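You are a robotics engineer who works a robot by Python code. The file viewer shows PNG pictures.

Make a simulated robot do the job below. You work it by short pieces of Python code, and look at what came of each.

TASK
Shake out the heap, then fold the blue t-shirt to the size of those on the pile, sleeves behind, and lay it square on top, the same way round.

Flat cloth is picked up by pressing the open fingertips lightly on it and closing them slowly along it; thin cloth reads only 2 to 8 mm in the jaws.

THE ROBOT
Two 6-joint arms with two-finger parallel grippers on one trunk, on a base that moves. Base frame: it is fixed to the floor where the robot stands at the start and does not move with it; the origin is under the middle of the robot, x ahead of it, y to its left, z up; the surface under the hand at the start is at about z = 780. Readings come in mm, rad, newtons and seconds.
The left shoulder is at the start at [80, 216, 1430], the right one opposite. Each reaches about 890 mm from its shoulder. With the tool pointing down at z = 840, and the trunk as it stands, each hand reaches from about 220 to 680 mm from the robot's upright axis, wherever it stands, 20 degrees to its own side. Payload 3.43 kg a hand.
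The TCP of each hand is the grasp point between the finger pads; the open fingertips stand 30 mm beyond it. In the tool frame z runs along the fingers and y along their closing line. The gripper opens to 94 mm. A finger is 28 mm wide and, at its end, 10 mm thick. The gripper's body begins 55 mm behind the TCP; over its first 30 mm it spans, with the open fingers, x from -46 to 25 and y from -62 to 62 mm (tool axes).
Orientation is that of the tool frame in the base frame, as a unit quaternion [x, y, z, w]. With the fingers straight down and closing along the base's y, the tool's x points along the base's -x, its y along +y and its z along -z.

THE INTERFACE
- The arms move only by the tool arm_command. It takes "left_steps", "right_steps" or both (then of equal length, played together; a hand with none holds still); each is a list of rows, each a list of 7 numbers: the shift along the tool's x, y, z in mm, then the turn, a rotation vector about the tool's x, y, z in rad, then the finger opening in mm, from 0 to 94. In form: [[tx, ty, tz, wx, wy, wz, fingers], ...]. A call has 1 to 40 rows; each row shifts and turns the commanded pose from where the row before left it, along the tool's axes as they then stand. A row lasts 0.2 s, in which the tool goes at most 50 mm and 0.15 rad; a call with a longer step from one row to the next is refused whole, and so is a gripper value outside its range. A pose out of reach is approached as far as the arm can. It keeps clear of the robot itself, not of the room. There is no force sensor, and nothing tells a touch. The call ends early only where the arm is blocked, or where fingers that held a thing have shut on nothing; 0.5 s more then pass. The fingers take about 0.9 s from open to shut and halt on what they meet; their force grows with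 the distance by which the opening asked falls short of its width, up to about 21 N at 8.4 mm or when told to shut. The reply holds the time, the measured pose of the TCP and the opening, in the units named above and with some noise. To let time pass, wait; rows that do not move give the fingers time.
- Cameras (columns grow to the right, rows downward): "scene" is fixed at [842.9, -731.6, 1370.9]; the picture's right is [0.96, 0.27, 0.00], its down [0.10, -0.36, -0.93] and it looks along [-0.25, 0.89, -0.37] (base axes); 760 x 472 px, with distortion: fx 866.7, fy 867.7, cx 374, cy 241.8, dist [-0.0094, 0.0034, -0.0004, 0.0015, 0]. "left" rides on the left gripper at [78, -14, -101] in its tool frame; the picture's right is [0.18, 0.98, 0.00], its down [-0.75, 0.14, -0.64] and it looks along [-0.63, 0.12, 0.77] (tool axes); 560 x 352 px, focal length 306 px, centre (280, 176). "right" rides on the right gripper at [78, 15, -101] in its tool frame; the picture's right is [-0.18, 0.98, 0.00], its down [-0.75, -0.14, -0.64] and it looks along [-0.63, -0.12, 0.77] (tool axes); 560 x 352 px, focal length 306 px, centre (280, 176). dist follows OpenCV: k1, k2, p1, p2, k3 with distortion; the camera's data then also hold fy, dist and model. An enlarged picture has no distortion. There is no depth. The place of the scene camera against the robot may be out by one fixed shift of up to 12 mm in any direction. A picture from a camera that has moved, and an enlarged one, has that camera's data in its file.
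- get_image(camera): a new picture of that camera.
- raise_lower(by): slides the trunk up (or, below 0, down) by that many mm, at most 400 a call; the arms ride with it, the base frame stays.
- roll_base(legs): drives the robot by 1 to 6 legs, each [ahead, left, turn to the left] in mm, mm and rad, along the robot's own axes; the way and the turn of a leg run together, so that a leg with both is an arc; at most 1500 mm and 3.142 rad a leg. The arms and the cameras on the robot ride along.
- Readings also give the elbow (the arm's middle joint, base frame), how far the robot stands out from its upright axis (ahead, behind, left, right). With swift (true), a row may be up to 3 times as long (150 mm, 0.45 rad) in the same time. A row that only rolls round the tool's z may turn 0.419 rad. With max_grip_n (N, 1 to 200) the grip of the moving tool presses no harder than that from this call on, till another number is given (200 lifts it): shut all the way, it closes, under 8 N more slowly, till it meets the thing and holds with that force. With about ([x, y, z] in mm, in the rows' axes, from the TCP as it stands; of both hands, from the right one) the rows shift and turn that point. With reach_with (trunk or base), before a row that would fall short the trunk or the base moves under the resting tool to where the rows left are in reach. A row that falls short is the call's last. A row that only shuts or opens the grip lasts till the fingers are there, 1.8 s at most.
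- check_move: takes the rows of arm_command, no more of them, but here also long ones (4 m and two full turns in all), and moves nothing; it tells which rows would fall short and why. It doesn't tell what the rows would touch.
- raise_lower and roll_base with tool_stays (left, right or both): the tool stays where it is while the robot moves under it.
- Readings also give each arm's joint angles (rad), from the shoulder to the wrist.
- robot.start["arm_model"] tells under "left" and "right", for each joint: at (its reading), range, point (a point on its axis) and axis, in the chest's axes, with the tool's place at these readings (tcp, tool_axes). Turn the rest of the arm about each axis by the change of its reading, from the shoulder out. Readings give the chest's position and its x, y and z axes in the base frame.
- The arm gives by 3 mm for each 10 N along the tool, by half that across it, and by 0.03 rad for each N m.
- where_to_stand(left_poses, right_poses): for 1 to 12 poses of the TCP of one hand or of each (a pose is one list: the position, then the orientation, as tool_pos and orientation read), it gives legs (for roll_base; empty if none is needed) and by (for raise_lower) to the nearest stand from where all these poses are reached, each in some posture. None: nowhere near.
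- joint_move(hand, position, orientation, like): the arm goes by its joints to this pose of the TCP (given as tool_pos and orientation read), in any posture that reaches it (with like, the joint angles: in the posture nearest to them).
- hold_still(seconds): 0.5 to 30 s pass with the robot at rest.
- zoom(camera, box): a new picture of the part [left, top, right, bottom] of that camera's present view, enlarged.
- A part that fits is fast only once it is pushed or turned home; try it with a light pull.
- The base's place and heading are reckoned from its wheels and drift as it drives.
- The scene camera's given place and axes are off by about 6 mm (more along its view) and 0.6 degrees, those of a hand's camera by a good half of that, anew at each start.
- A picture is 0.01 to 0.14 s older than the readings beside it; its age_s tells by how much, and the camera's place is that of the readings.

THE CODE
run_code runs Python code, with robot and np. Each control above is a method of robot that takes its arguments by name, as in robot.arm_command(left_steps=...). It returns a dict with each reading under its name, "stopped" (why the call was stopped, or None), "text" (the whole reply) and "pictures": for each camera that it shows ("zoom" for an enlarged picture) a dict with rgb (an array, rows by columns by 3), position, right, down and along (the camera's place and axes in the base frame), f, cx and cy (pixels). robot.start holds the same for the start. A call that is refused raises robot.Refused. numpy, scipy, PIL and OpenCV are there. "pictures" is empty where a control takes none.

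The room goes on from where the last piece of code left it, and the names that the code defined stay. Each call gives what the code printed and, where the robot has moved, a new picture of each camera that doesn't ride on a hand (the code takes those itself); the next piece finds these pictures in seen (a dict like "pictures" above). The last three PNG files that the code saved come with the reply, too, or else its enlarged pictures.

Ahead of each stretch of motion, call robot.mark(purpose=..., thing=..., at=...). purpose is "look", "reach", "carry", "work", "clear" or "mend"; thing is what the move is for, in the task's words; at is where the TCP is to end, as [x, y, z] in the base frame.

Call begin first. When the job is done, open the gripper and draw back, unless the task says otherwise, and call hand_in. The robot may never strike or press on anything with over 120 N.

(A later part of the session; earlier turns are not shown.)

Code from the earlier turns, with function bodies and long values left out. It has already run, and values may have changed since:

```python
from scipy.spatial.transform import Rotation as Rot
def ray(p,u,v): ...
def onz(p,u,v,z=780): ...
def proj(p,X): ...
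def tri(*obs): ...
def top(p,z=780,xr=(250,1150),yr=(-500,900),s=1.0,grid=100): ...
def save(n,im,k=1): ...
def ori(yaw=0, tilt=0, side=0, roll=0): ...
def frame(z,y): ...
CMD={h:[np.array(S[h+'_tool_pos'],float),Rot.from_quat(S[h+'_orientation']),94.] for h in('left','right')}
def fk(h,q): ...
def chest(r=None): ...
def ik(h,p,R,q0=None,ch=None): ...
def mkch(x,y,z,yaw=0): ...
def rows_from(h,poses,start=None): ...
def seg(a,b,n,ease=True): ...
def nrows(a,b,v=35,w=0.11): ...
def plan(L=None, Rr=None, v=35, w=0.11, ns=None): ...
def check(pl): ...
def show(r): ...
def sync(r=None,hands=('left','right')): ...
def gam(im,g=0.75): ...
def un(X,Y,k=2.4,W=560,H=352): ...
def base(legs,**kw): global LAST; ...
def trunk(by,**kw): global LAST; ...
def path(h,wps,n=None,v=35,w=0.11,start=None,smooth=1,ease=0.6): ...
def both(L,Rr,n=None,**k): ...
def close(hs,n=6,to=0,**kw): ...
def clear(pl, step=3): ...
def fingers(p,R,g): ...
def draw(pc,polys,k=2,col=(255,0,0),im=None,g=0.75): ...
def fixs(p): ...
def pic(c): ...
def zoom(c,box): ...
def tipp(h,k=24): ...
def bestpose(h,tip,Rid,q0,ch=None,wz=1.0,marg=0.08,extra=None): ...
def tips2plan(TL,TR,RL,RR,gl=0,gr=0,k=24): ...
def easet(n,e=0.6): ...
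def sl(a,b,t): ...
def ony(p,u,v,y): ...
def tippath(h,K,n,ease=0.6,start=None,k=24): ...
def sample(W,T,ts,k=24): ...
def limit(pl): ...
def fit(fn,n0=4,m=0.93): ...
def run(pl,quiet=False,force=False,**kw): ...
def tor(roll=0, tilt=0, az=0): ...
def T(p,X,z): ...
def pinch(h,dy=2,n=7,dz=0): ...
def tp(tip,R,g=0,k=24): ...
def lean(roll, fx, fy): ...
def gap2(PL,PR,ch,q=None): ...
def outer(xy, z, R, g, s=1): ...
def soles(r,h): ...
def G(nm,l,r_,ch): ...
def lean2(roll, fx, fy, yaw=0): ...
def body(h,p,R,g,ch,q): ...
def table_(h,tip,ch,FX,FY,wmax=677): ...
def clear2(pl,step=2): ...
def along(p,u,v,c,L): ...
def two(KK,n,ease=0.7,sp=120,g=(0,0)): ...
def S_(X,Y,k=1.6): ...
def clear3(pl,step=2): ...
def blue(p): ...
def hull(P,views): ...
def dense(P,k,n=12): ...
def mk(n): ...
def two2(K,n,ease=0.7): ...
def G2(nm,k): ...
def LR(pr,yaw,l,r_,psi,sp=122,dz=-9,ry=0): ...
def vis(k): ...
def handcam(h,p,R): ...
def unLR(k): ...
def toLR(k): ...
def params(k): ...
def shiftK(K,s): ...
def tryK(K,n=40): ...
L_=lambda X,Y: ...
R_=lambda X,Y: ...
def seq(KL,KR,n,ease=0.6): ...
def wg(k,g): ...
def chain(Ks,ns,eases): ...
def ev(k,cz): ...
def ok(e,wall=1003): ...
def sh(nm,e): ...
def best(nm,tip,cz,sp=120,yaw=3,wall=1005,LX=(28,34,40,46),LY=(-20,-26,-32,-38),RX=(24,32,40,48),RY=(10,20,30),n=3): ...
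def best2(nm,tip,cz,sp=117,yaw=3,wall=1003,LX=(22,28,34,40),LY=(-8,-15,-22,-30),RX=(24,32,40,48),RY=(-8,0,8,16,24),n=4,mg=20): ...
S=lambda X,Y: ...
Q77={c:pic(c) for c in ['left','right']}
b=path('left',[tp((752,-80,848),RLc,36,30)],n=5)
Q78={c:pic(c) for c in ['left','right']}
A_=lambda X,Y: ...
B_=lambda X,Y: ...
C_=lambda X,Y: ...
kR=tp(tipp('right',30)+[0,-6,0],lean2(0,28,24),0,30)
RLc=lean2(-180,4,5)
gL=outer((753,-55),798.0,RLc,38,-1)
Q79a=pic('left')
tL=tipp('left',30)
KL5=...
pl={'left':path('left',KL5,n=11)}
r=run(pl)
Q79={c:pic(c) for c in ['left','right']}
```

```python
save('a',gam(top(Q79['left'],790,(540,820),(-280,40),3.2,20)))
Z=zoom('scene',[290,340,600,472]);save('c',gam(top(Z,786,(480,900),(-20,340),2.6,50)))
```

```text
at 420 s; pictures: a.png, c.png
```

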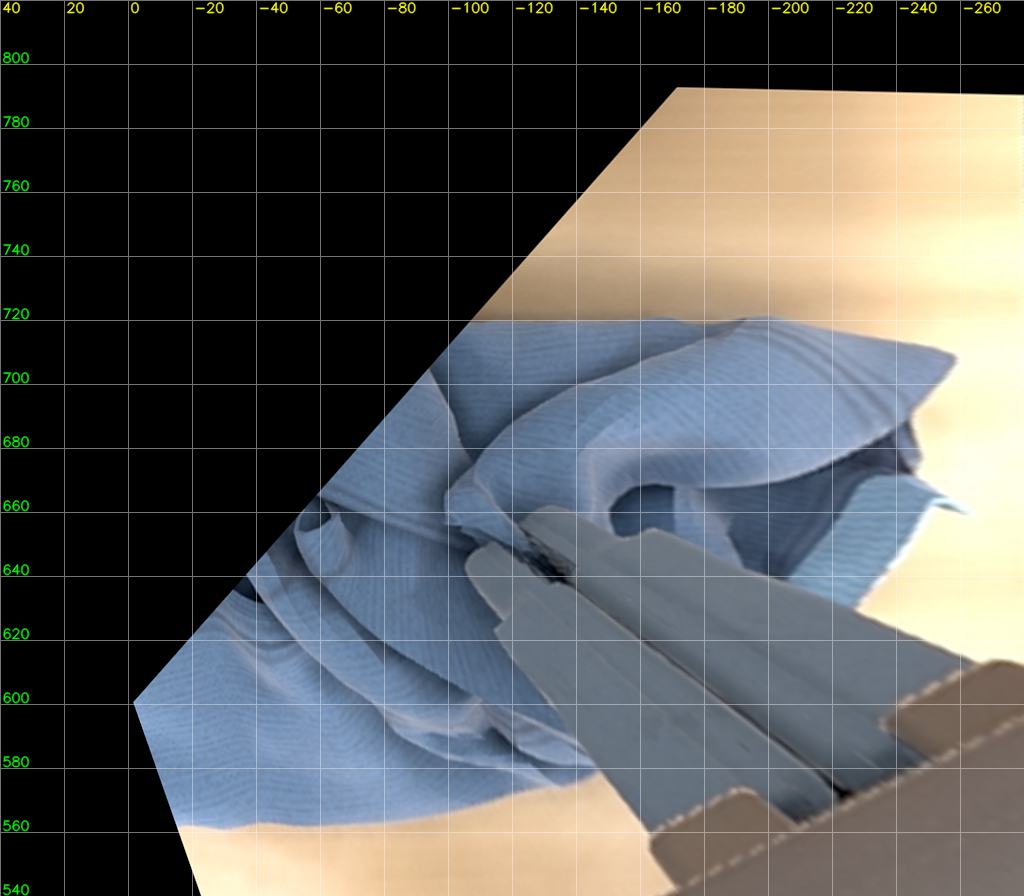

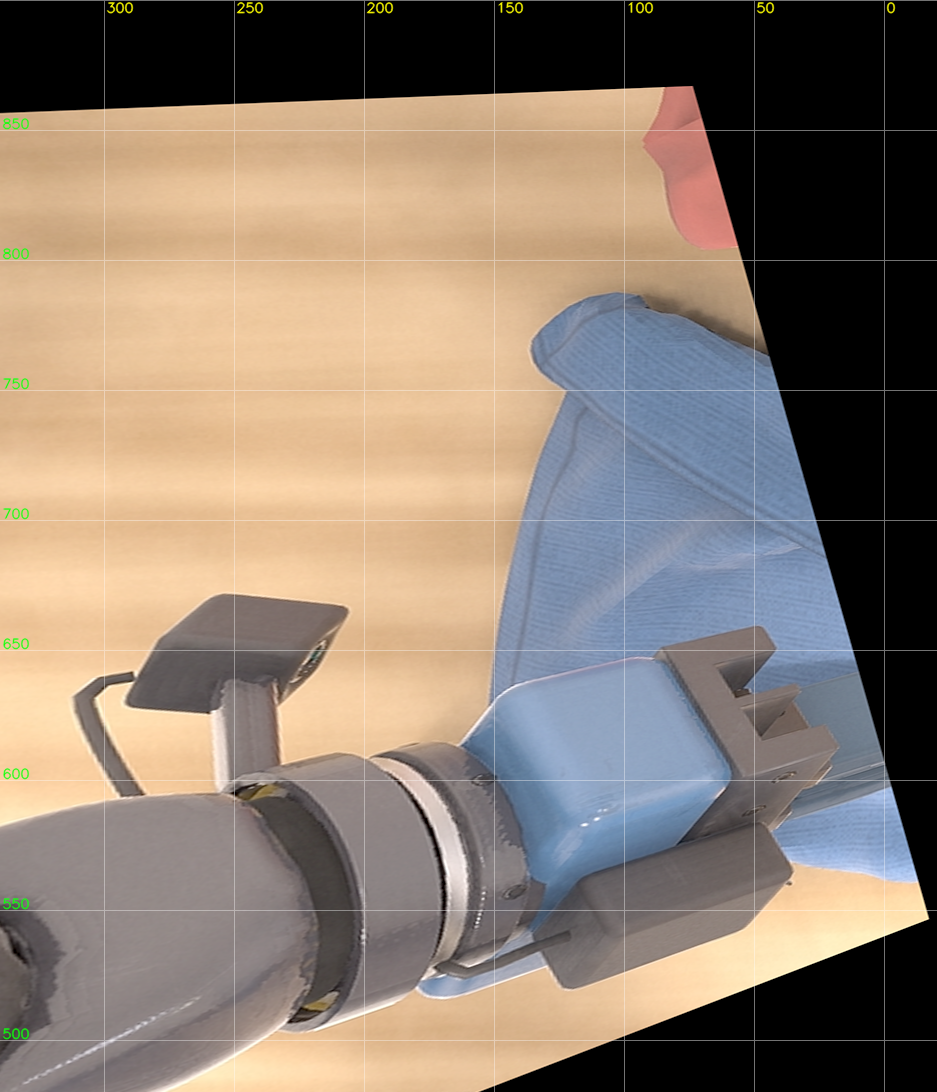

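```python
b=path('left',[tp((668,-100,812),lean2(-146,2,-8),0,30),tp((684,-92,800),lean2(-150,0,-3),0,30)],n=5,ease=0.3)
b+=path('left',[tp((680,-88,802),lean2(-150,0,-3),26,30)],n=4,start=b[-1],ease=0)
RLf=lean(-90,-2,0)
b+=path('left',[tp((680,-86,848),lean2(-146,2,-4),28,30),tp((725,10,872),lean(-120,2,-3),32,30),tp((768,100,856),RLf,36,30)],n=13,start=b[-1],ease=0.4)
print(limit({'left':b}))
robot.mark(purpose='mend',thing='blue t-shirt',at=[float(v) for v in b[-1][0]])
r=run({'left':b[:15]})
Q80a=pic('left')
r=run({'left':b[15:]})
Q80={c:pic(c) for c in ['left','right']}
save('a',gam(top(Q80a,790,(540,820),(-280,40),3.2,20)))
save('b',gam(Q80['left']['rgb'][::-1,::-1]),2.4)
Z=zoom('scene',[290,340,600,472]);save('c',gam(top(Z,786,(480,900),(-20,340),2.6,50)))
```

```text
0.7091989125042613
t 423.3 stopped: None
left [714.5, -5.7, 898.4] err [-0.9  0.9  1. ] 0.005 grip 32.0 q [-0.529, 0.387, 0.0, 1.501, 0.031, -1.827, -1.639]
right [572.6, -198.9, 829.8] err [-1.1  1.  -0.1] 0.003 grip 6.8 q [0.262, -0.353, 0.0, 2.08, 0.278, -1.47, -0.223]
base [210.1, 37.8, -0.001] chest [208.5, 36.6, 1360.3]
t 425.2 stopped: None
left [768.6, 100.8, 886.6] err [-0.4  0.8  0.6] 0.003 grip 35.1 q [-0.298, 0.456, 0.0, 1.358, 0.009, -1.848, -1.267]
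right [572.6, -198.9, 829.8] err [-1.1  1.  -0.1] 0.003 grip 6.8 q [0.262, -0.353, 0.0, 2.08, 0.278, -1.47, -0.223]
base [210.1, 37.8, -0.001] chest [208.6, 36.7, 1360.3]
at 425 s; pictures: scene, a.png, b.png, c.png
```

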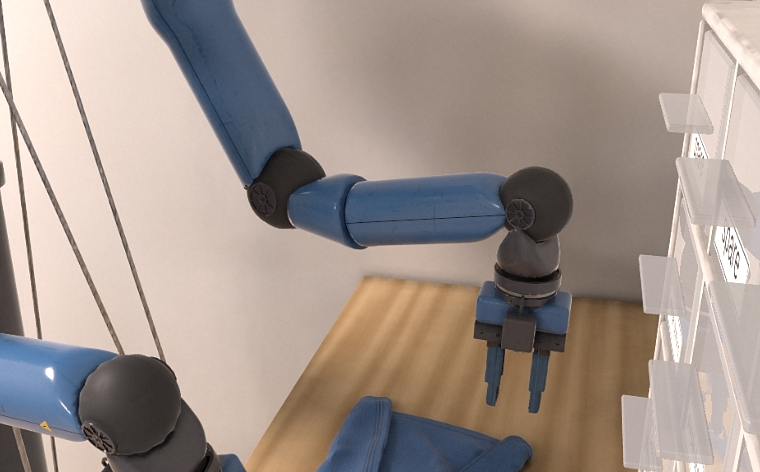

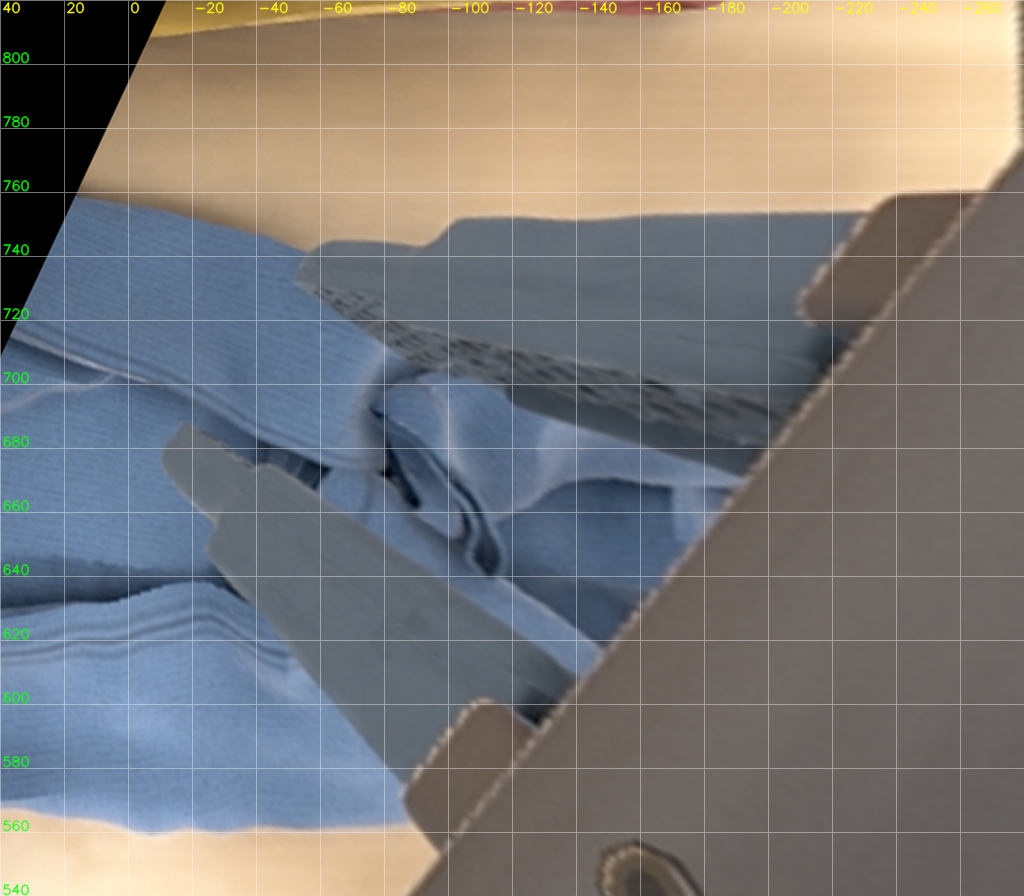

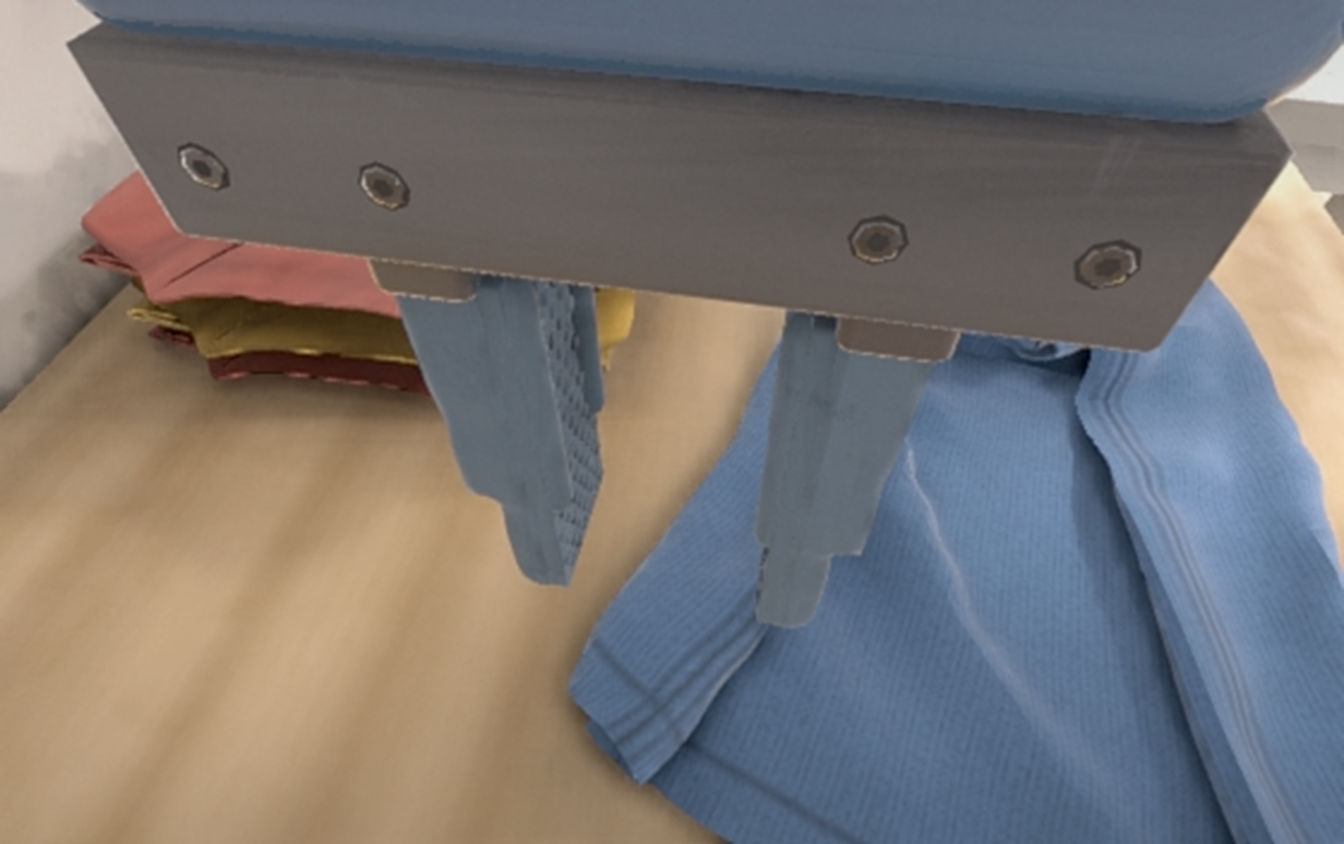

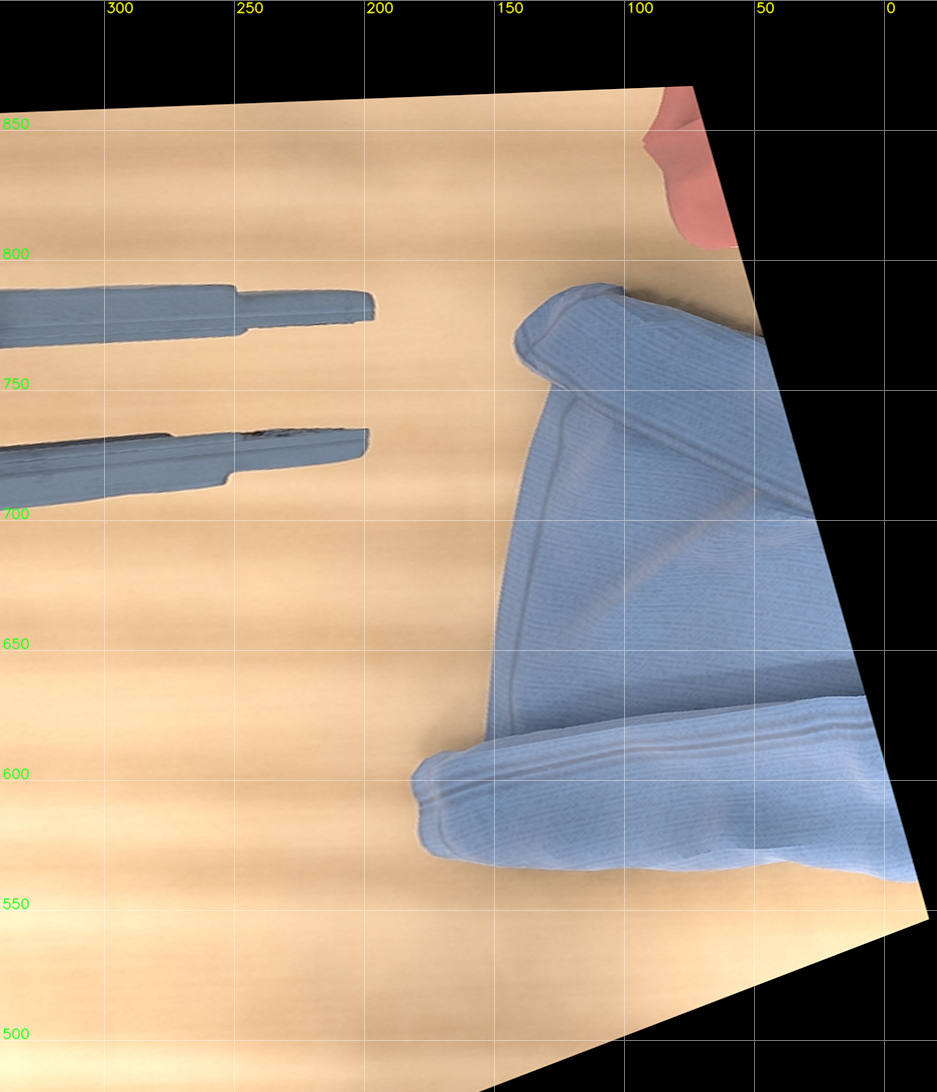

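```python
import inspect
print(CMD)
Q81={c:pic(c) for c in ['scene','left','right']}
save('a',Q81['scene']['rgb'],1.6)
save('b',Q81['left']['rgb'][::-1,::-1],2.4)
save('c',Q81['right']['rgb'],2.0)
```

```text
{'left': [array([769.0469849 , 100.        , 885.98172481]), Rotation.from_matrix(array([[-1.66343718e-16,  9.99390827e-01, -3.48994967e-02],
                            [ 1.00000000e+00,  1.66723189e-16,  6.93889390e-18],
                            [ 1.38777878e-17, -3.48994967e-02, -9.99390827e-01]])), 36.0], 'right': [array([ 573.72949017, -199.93207305,  829.90820949]), Rotation.from_matrix(array([[-0.95105652,  0.        ,  0.30901699],
                            [ 0.06424825,  0.9781476 ,  0.19773577],
                            [-0.30226423,  0.20791169, -0.93027365]])), 0.0]}
at 425 s; pictures: a.png, b.png, c.png
```

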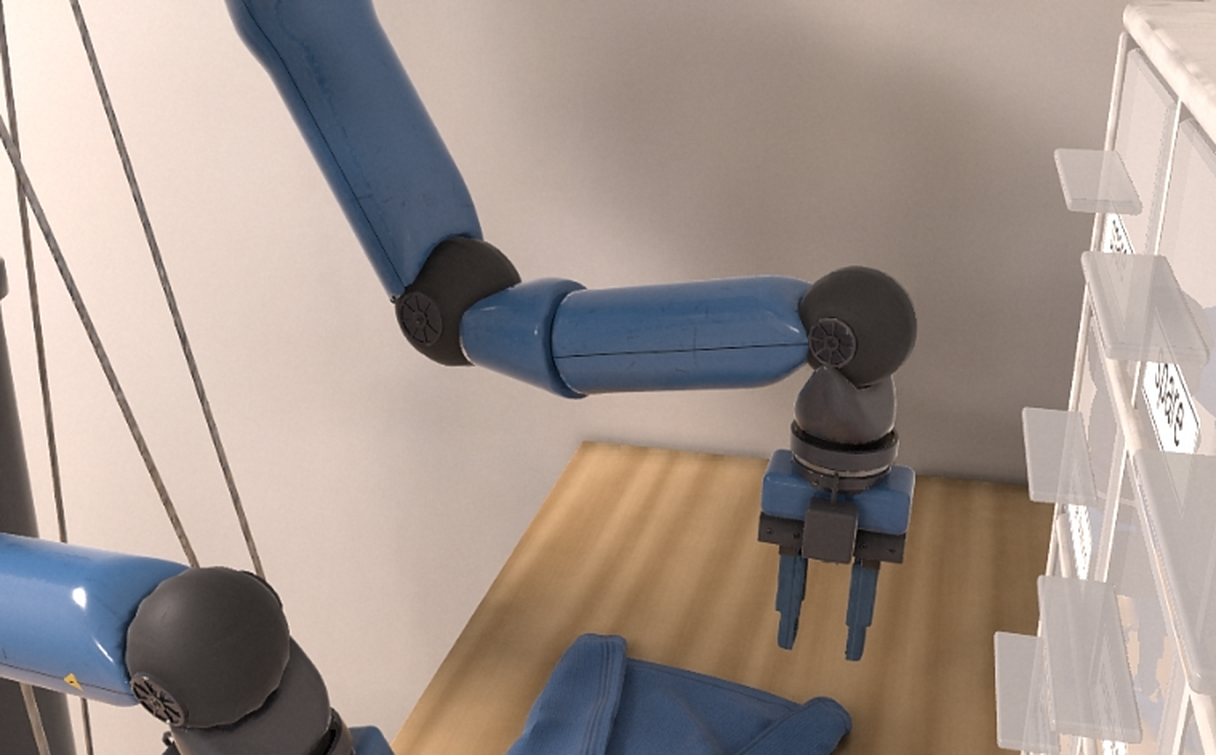

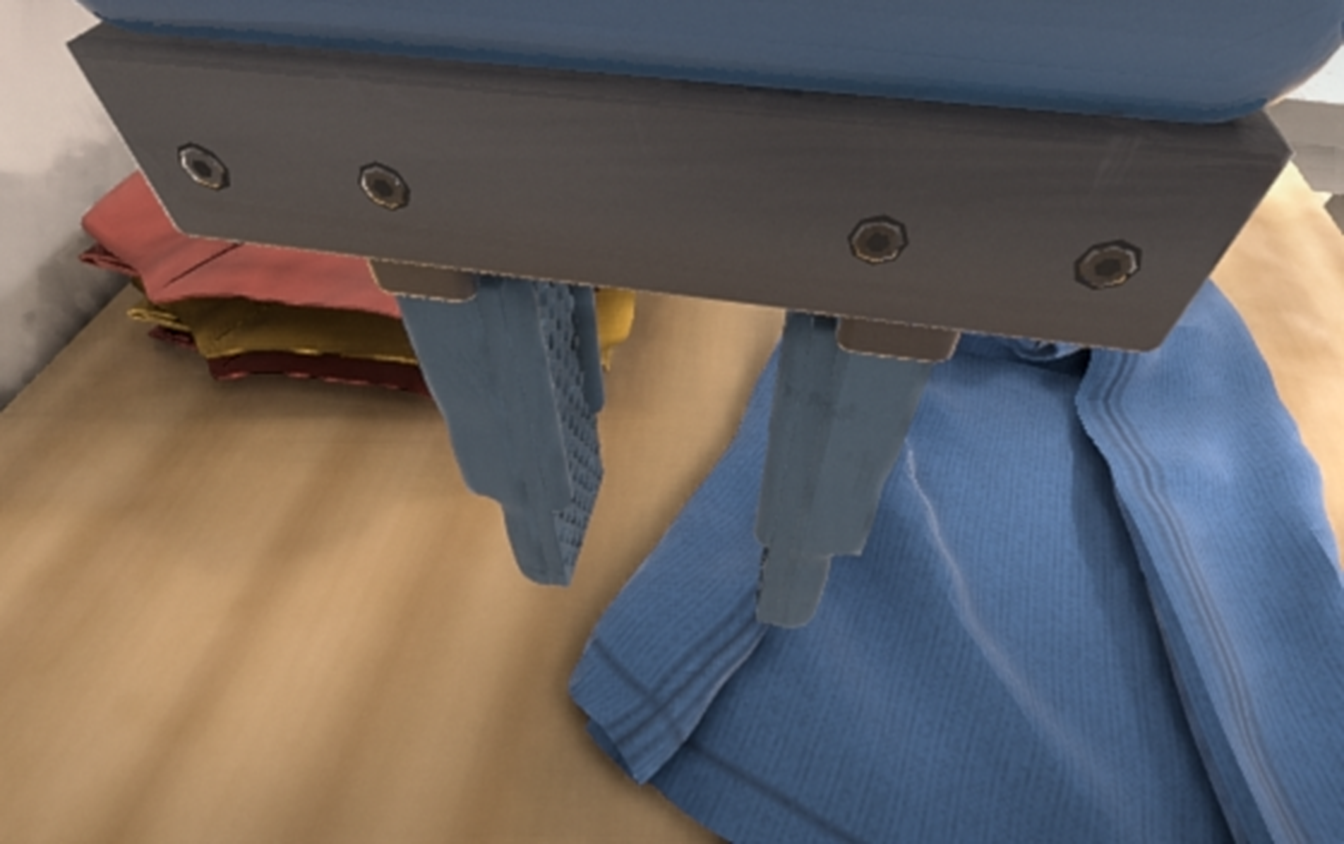

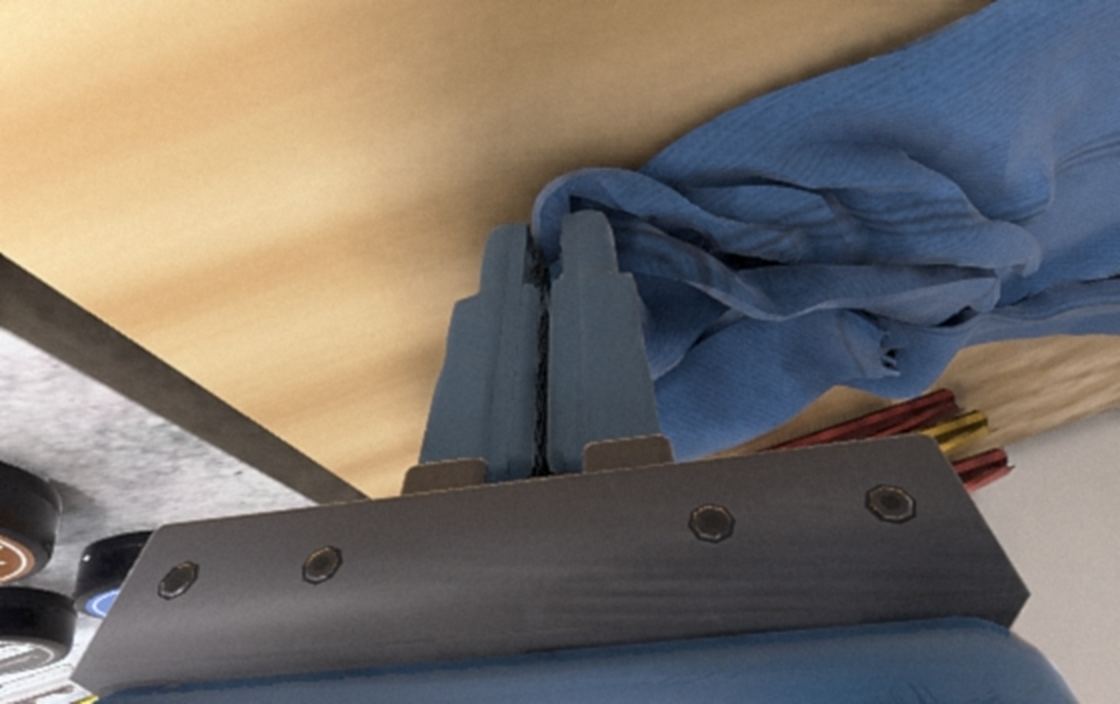

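```python
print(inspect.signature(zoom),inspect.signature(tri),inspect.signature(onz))
Z=zoom('scene',[410,380,560,472])
save('a',Z['rgb'],1.3)
print(Z['rgb'].shape)
save('b',top(Q81['left'],790,(560,860),(-40,220),3.0,20))
save('c',top(Q81['scene'],790,(560,860),(-40,220),3.0,20))
```

```text
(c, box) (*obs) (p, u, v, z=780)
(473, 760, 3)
at 425 s; pictures: a.png, b.png, c.png
```

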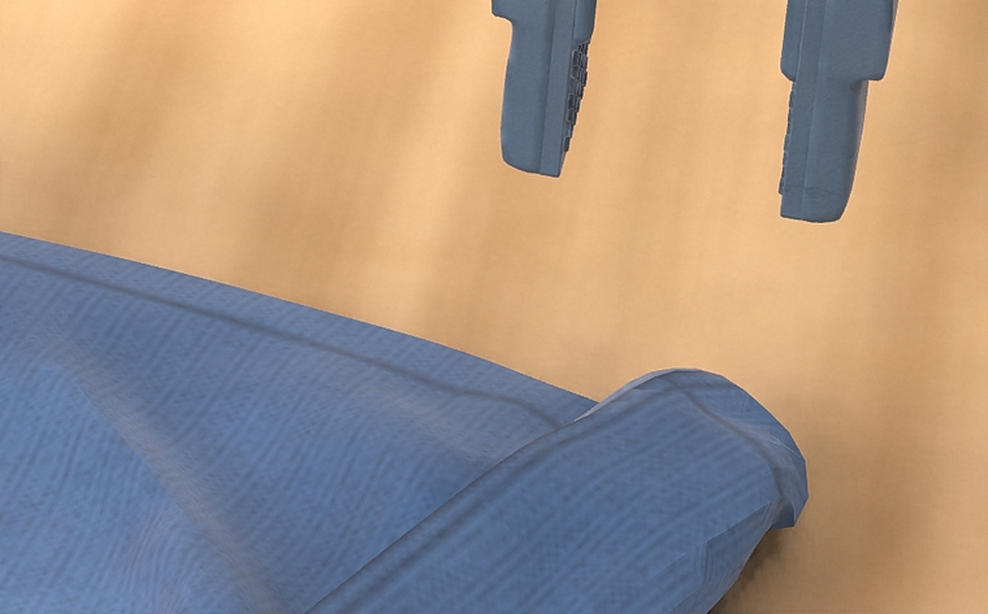

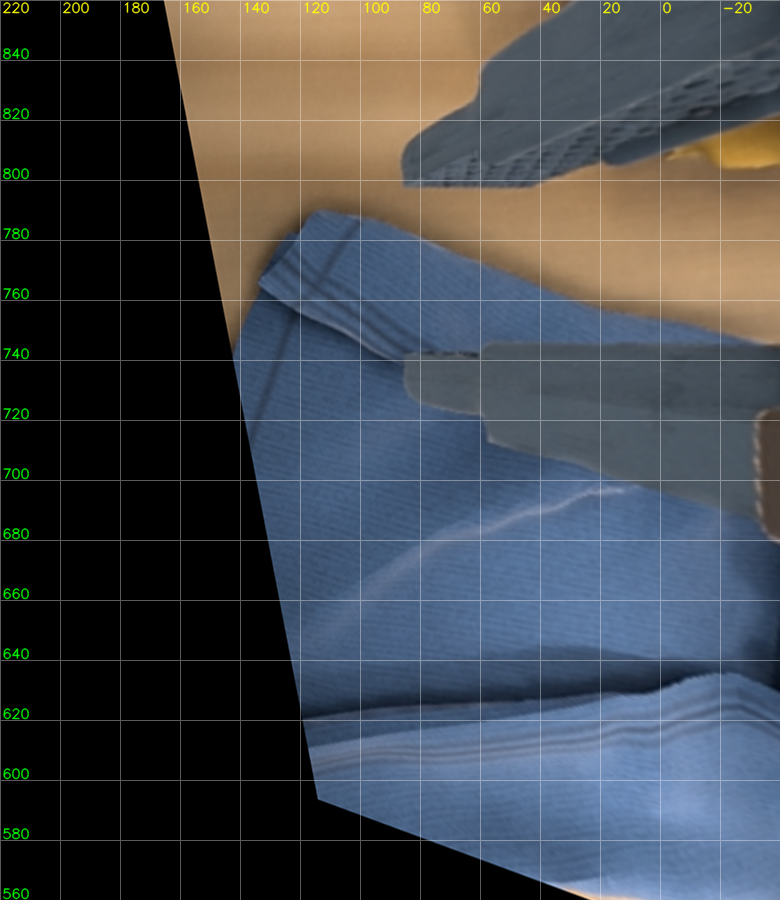

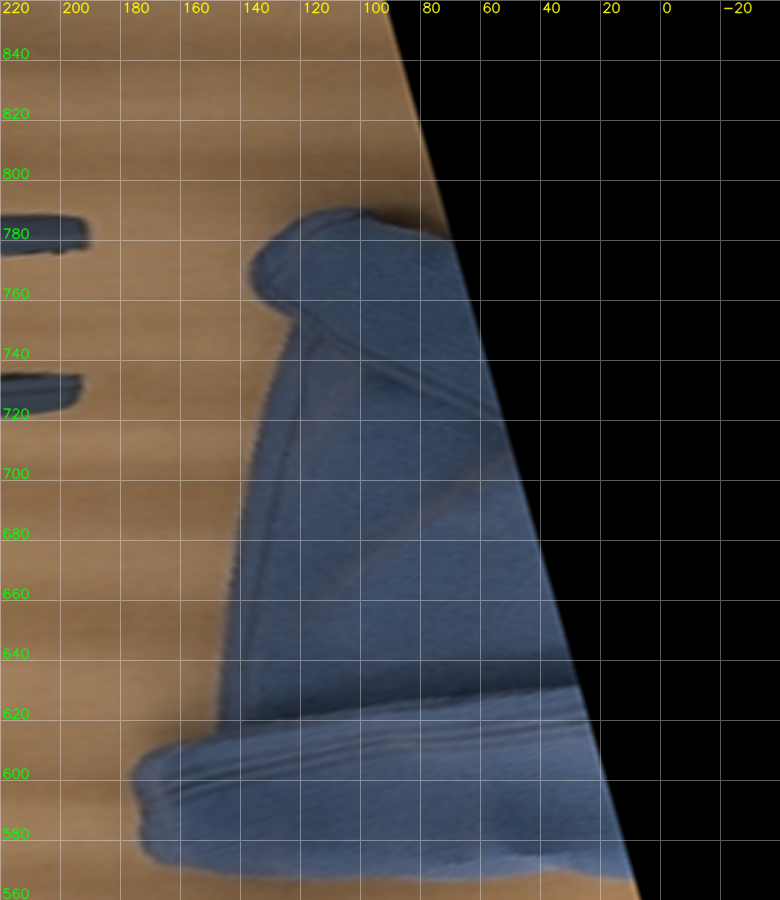

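```python
Rp=Rot.from_euler('z',-22,degrees=True)*lean(-90,3,0)
k=outer((749,116),784.3,Rp,28,-1)
robot.mark(purpose='mend',thing='blue t-shirt, far hem flap',at=k[0].round().tolist())
pl=fit(lambda n:{'left':path('left',[(k[0]+[0,0,22],Rp,28),(k[0],Rp,28)],n)},5)
r=run(pl);soles(r,'left')
Q82=pic('left');save('a',Q82['rgb'][::-1,::-1],2.4)
Z=zoom('scene',[410,380,560,472]);save('b',Z['rgb'],1.3)
```

```text
t 426.7 stopped: None
left [760.4, 112.3, 815.4] err [-0.1  0.9  0.1] 0.001 grip 28.3 q [-0.283, 0.356, 0.0, 1.29, 0.005, -1.593, -1.669]
right [572.9, -198.8, 829.7] err [-0.8  1.1 -0.2] 0.003 grip 6.8 q [0.262, -0.353, 0.0, 2.08, 0.278, -1.47, -0.223]
base [210.1, 37.8, -0.001] chest [209.0, 36.8, 1360.3]
left +y sole [778.7 104.9 786.4] -y sole [745.1 118.5 784.5]
at 427 s; pictures: scene, a.png, b.png
```

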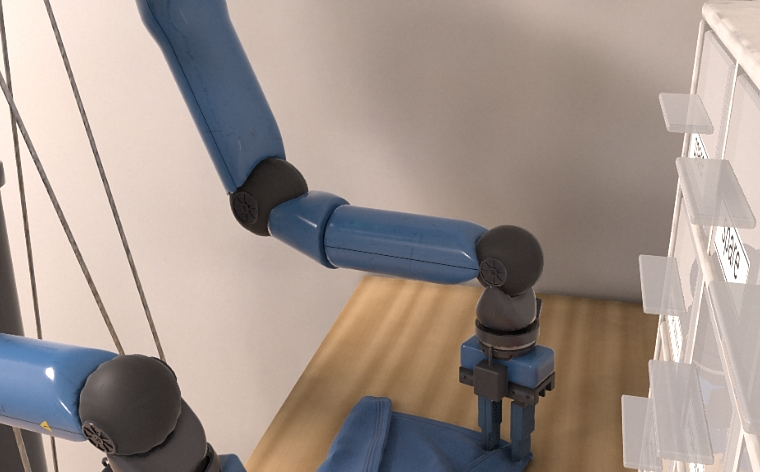

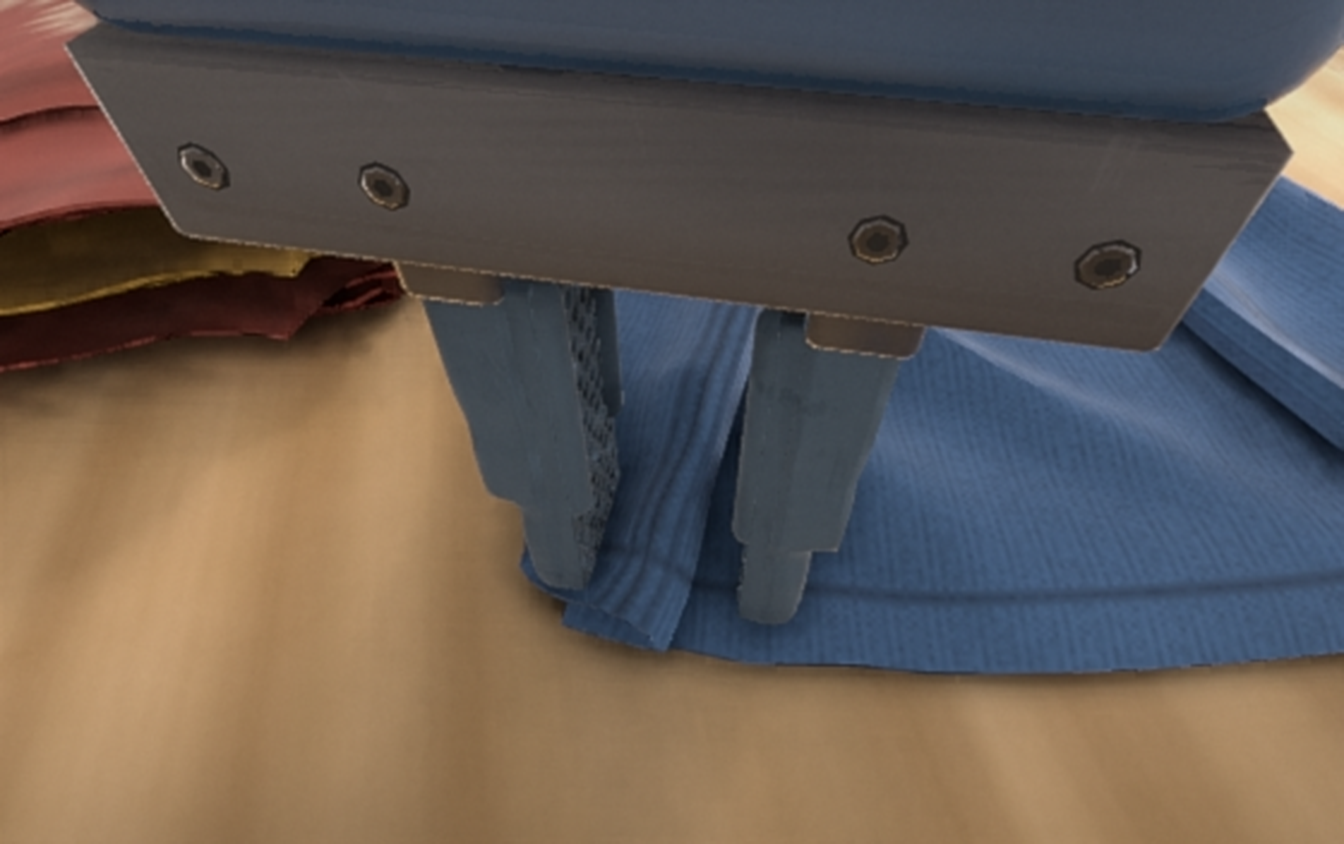

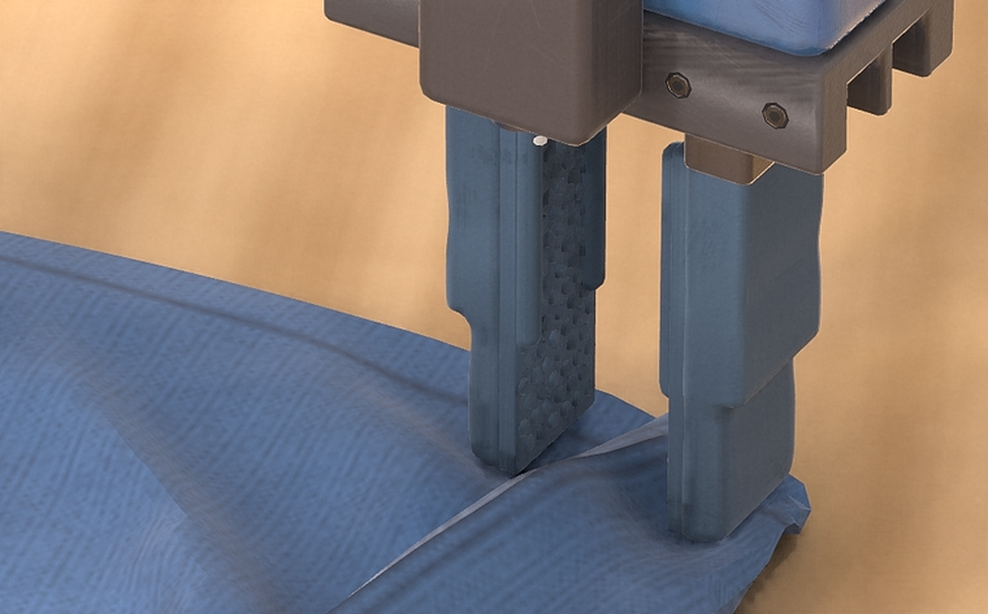

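```python
robot.mark(purpose='mend',thing='blue t-shirt, far hem flap',at=[758,112,835])
r=run({'left':pinch('left',dy=6,n=5,dz=0)})
t0=tipp('left',30);print(t0)
pl=fit(lambda n:{'left':path('left',[tp(t0+[-8,3,18],CMD['left'][1],0,30)],n)},3)
r=run(pl)
Q83=pic('left');save('a',Q83['rgb'][::-1,::-1],2.4)
Z=zoom('scene',[410,380,560,472]);save('b',Z['rgb'],1.3)
```

```text
t 427.9 stopped: None
left [765.9, 109.4, 817.1] err [-0.2  0.3  1.5] 0.001 grip 3.1 q [-0.284, 0.375, 0.0, 1.264, 0.005, -1.588, -1.665]
right [572.6, -198.8, 829.8] err [-1.1  1.1 -0.1] 0.003 grip 6.8 q [0.262, -0.353, 0.0, 2.08, 0.278, -1.47, -0.223]
base [210.1, 37.8, -0.001] chest [208.5, 36.9, 1360.3]
[767.51826363 108.51813584 785.60839891]
t 429.1 stopped: None
left [757.8, 112.2, 834.2] err [-0.3  0.1  0.6] 0.001 grip 3.1 q [-0.284, 0.347, 0.0, 1.36, 0.005, -1.655, -1.667]
right [572.8, -198.8, 829.8] err [-0.9  1.1 -0.1] 0.003 grip 6.8 q [0.262, -0.353, 0.0, 2.08, 0.278, -1.47, -0.223]
base [210.1, 37.8, -0.001] chest [208.8, 36.9, 1360.3]
at 429 s; pictures: scene, a.png, b.png
```

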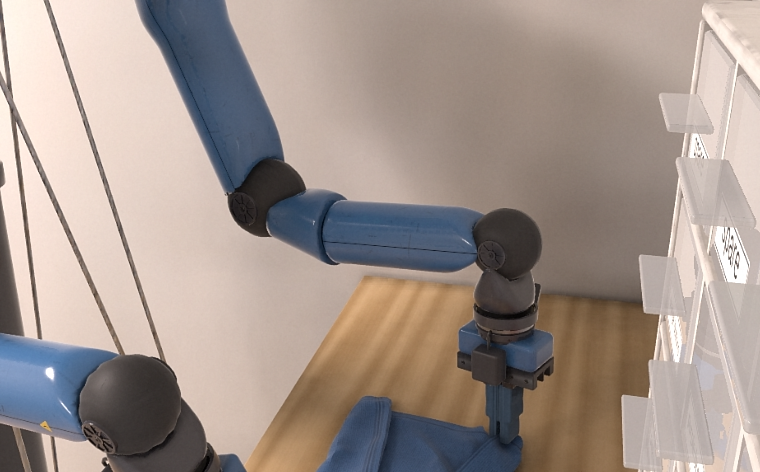

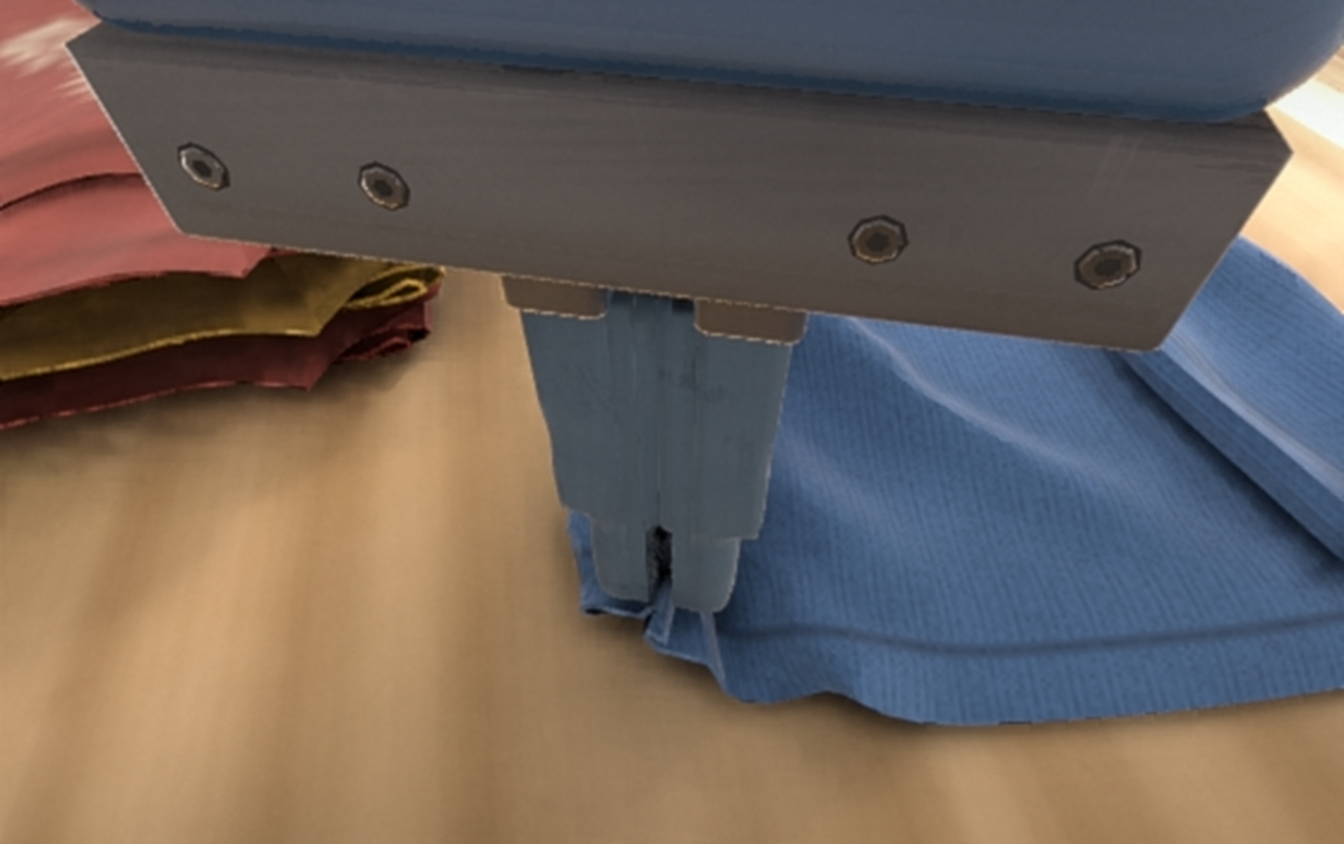

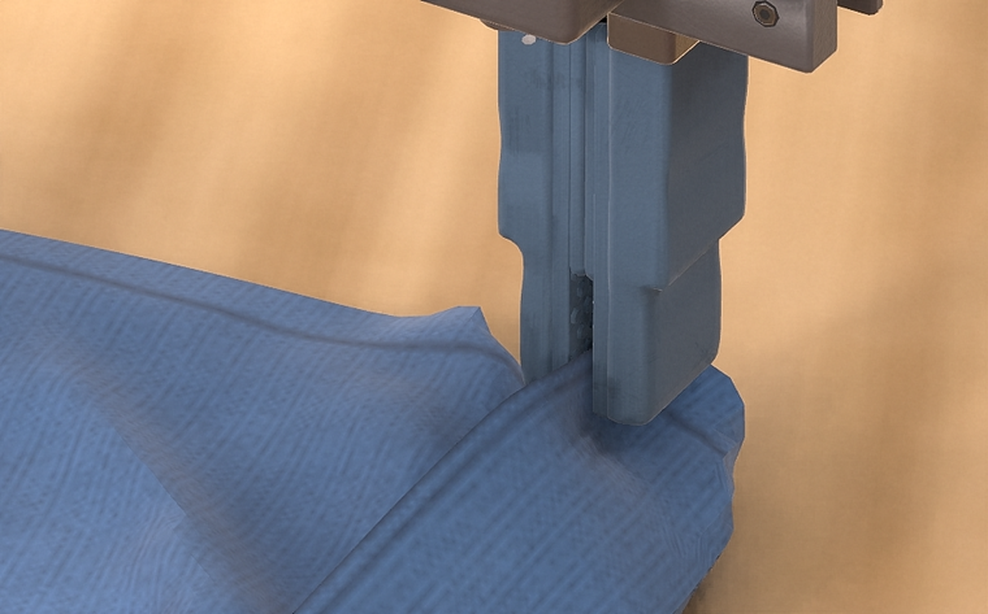

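```python
robot.mark(purpose='work',thing='blue t-shirt, far hem flap',at=[700,135,862])
Ry=lambda a,fx=0,fy=0:Rot.from_euler('z',a,degrees=True)*lean(-90,fx,fy)
W=[tp((766,120,836),Ry(-14,2),0,30),tp((750,128,852),Ry(-8,0),0,30),tp((722,132,848),Ry(-4,-6),0,30),tp((700,135,832),Ry(-2,-12),0,30)]
pl=fit(lambda n:{'left':path('left',W,n)},9)
r=run(pl)
Q84=pic('left');save('a',Q84['rgb'][::-1,::-1],2.4)
Z=zoom('scene',[310,340,560,472]);save('b',Z['rgb'],1.3)
```

```text
t 431.4 stopped: None
left [706.3, 135.4, 862.3] err [0.1 0.6 1. ] 0.003 grip 2.7 q [-0.248, 0.342, 0.0, 1.443, 0.052, -1.991, -1.339]
right [572.7, -198.8, 829.9] err [-1.   1.1 -0. ] 0.003 grip 6.8 q [0.262, -0.353, 0.0, 2.08, 0.278, -1.47, -0.223]
base [210.1, 37.8, -0.001] chest [208.6, 36.9, 1360.3]
at 431 s; pictures: scene, a.png, b.png
```

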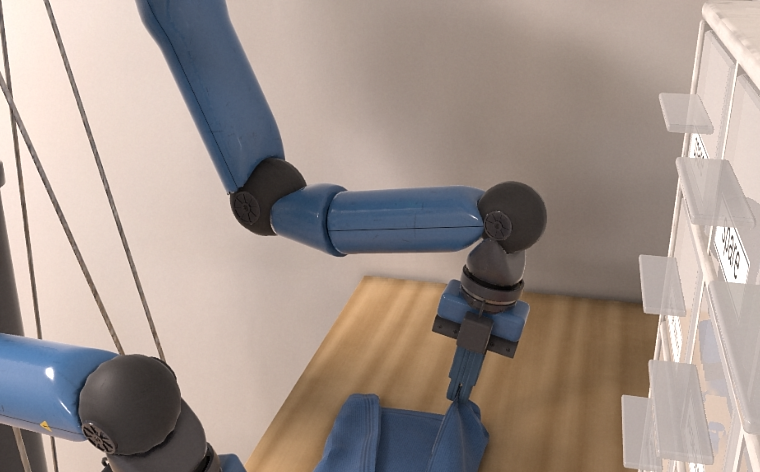

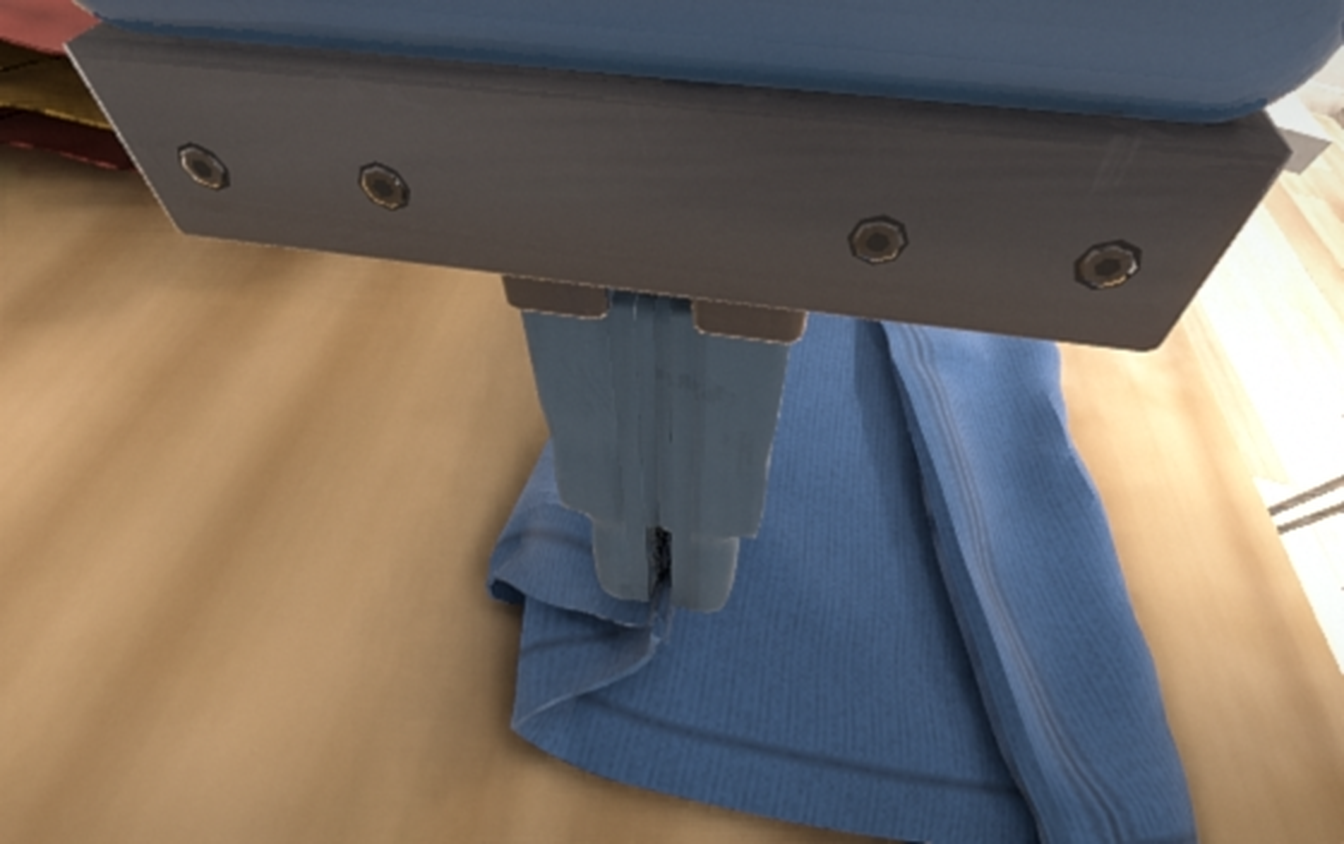

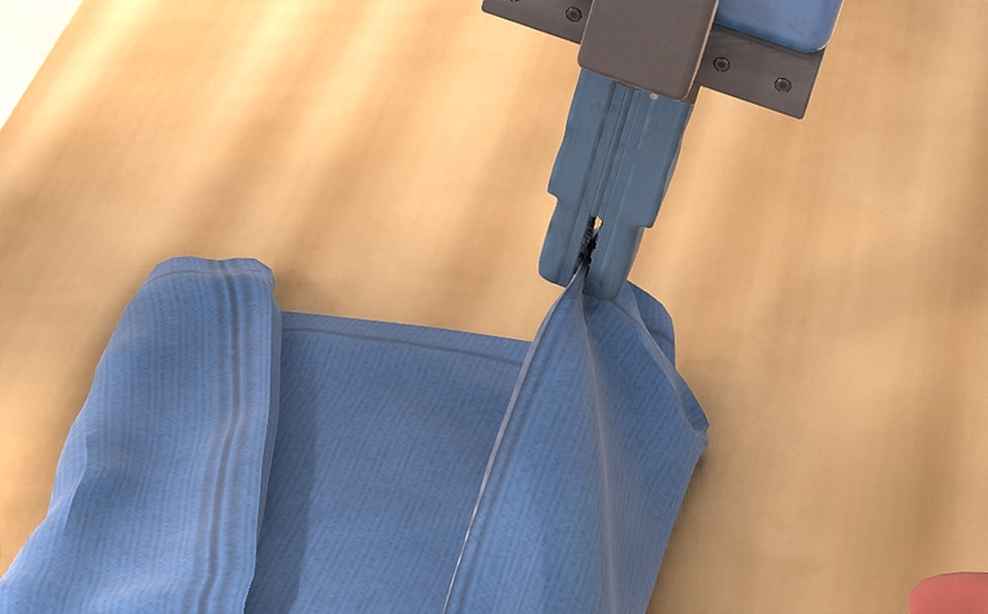

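```python
S=pic('scene')
save('a',np.hstack([top(Q84,784,(520,800),(0,240),2.6,20),top(S,784,(520,800),(0,240),2.6,20)]))
```

```text
at 431 s; pictures: a.png
```

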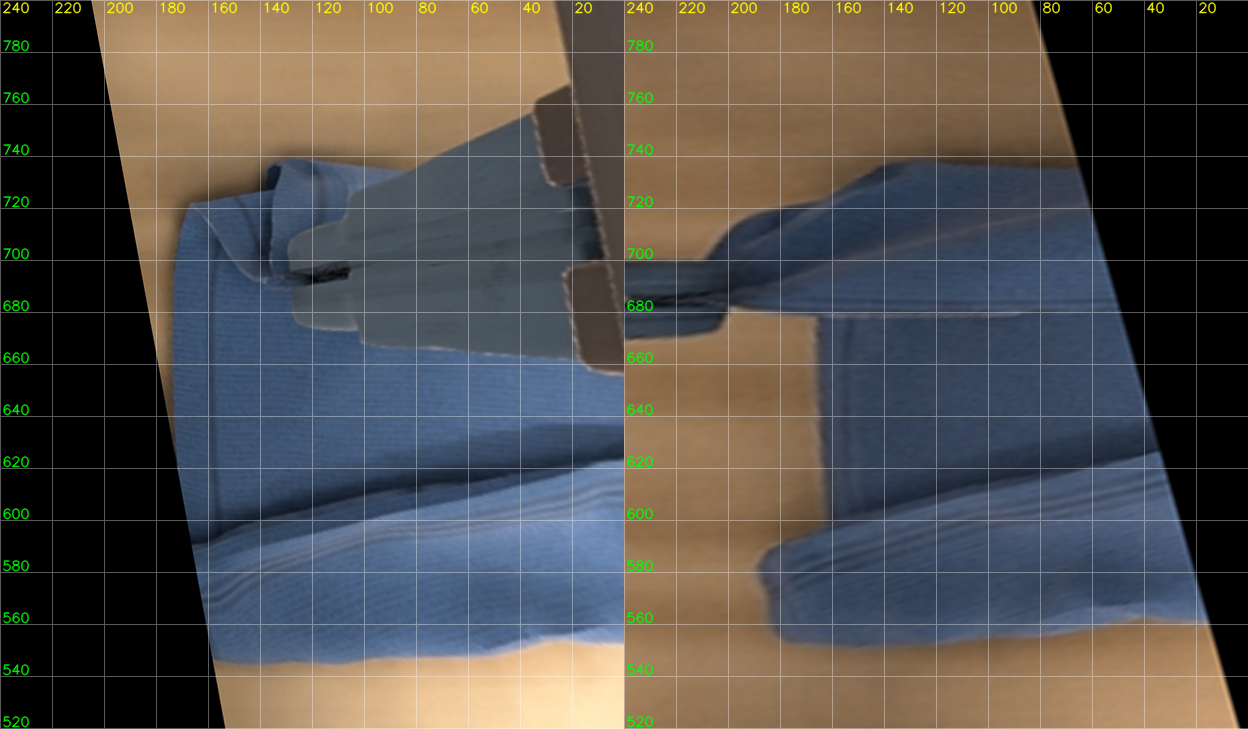

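```python
robot.mark(purpose='work',thing='blue t-shirt, far hem flap',at=[672,153,818])
W=[tp((682,148,815),Ry(0,-12),0,30),tp((668,154,797),Ry(2,-12),0,30),tp((666,154,787.5),Ry(2,-12),0,30)]
pl=fit(lambda n:{'left':path('left',W,n)},6)
r=run(pl)
Q85=pic('left');S=pic('scene')
save('a',np.hstack([top(Q85,784,(520,800),(0,240),2.6,20),top(S,784,(520,800),(0,240),2.6,20)]))
save('b',Q85['rgb'][::-1,::-1],2.0)
Z=zoom('scene',[310,340,560,472]);save('c',Z['rgb'],1.3)
```

```text
t 433.0 stopped: None
left [672.4, 154.6, 818.2] err [0.2 0.4 1.4] 0.004 grip 2.7 q [-0.216, 0.223, 0.0, 1.475, 0.059, -1.899, -1.304]
right [572.7, -198.8, 829.8] err [-1.   1.1 -0.1] 0.003 grip 6.8 q [0.262, -0.353, 0.0, 2.08, 0.278, -1.47, -0.223]
base [210.1, 37.8, -0.001] chest [208.7, 36.8, 1360.4]
at 433 s; pictures: scene, a.png, b.png, c.png
```

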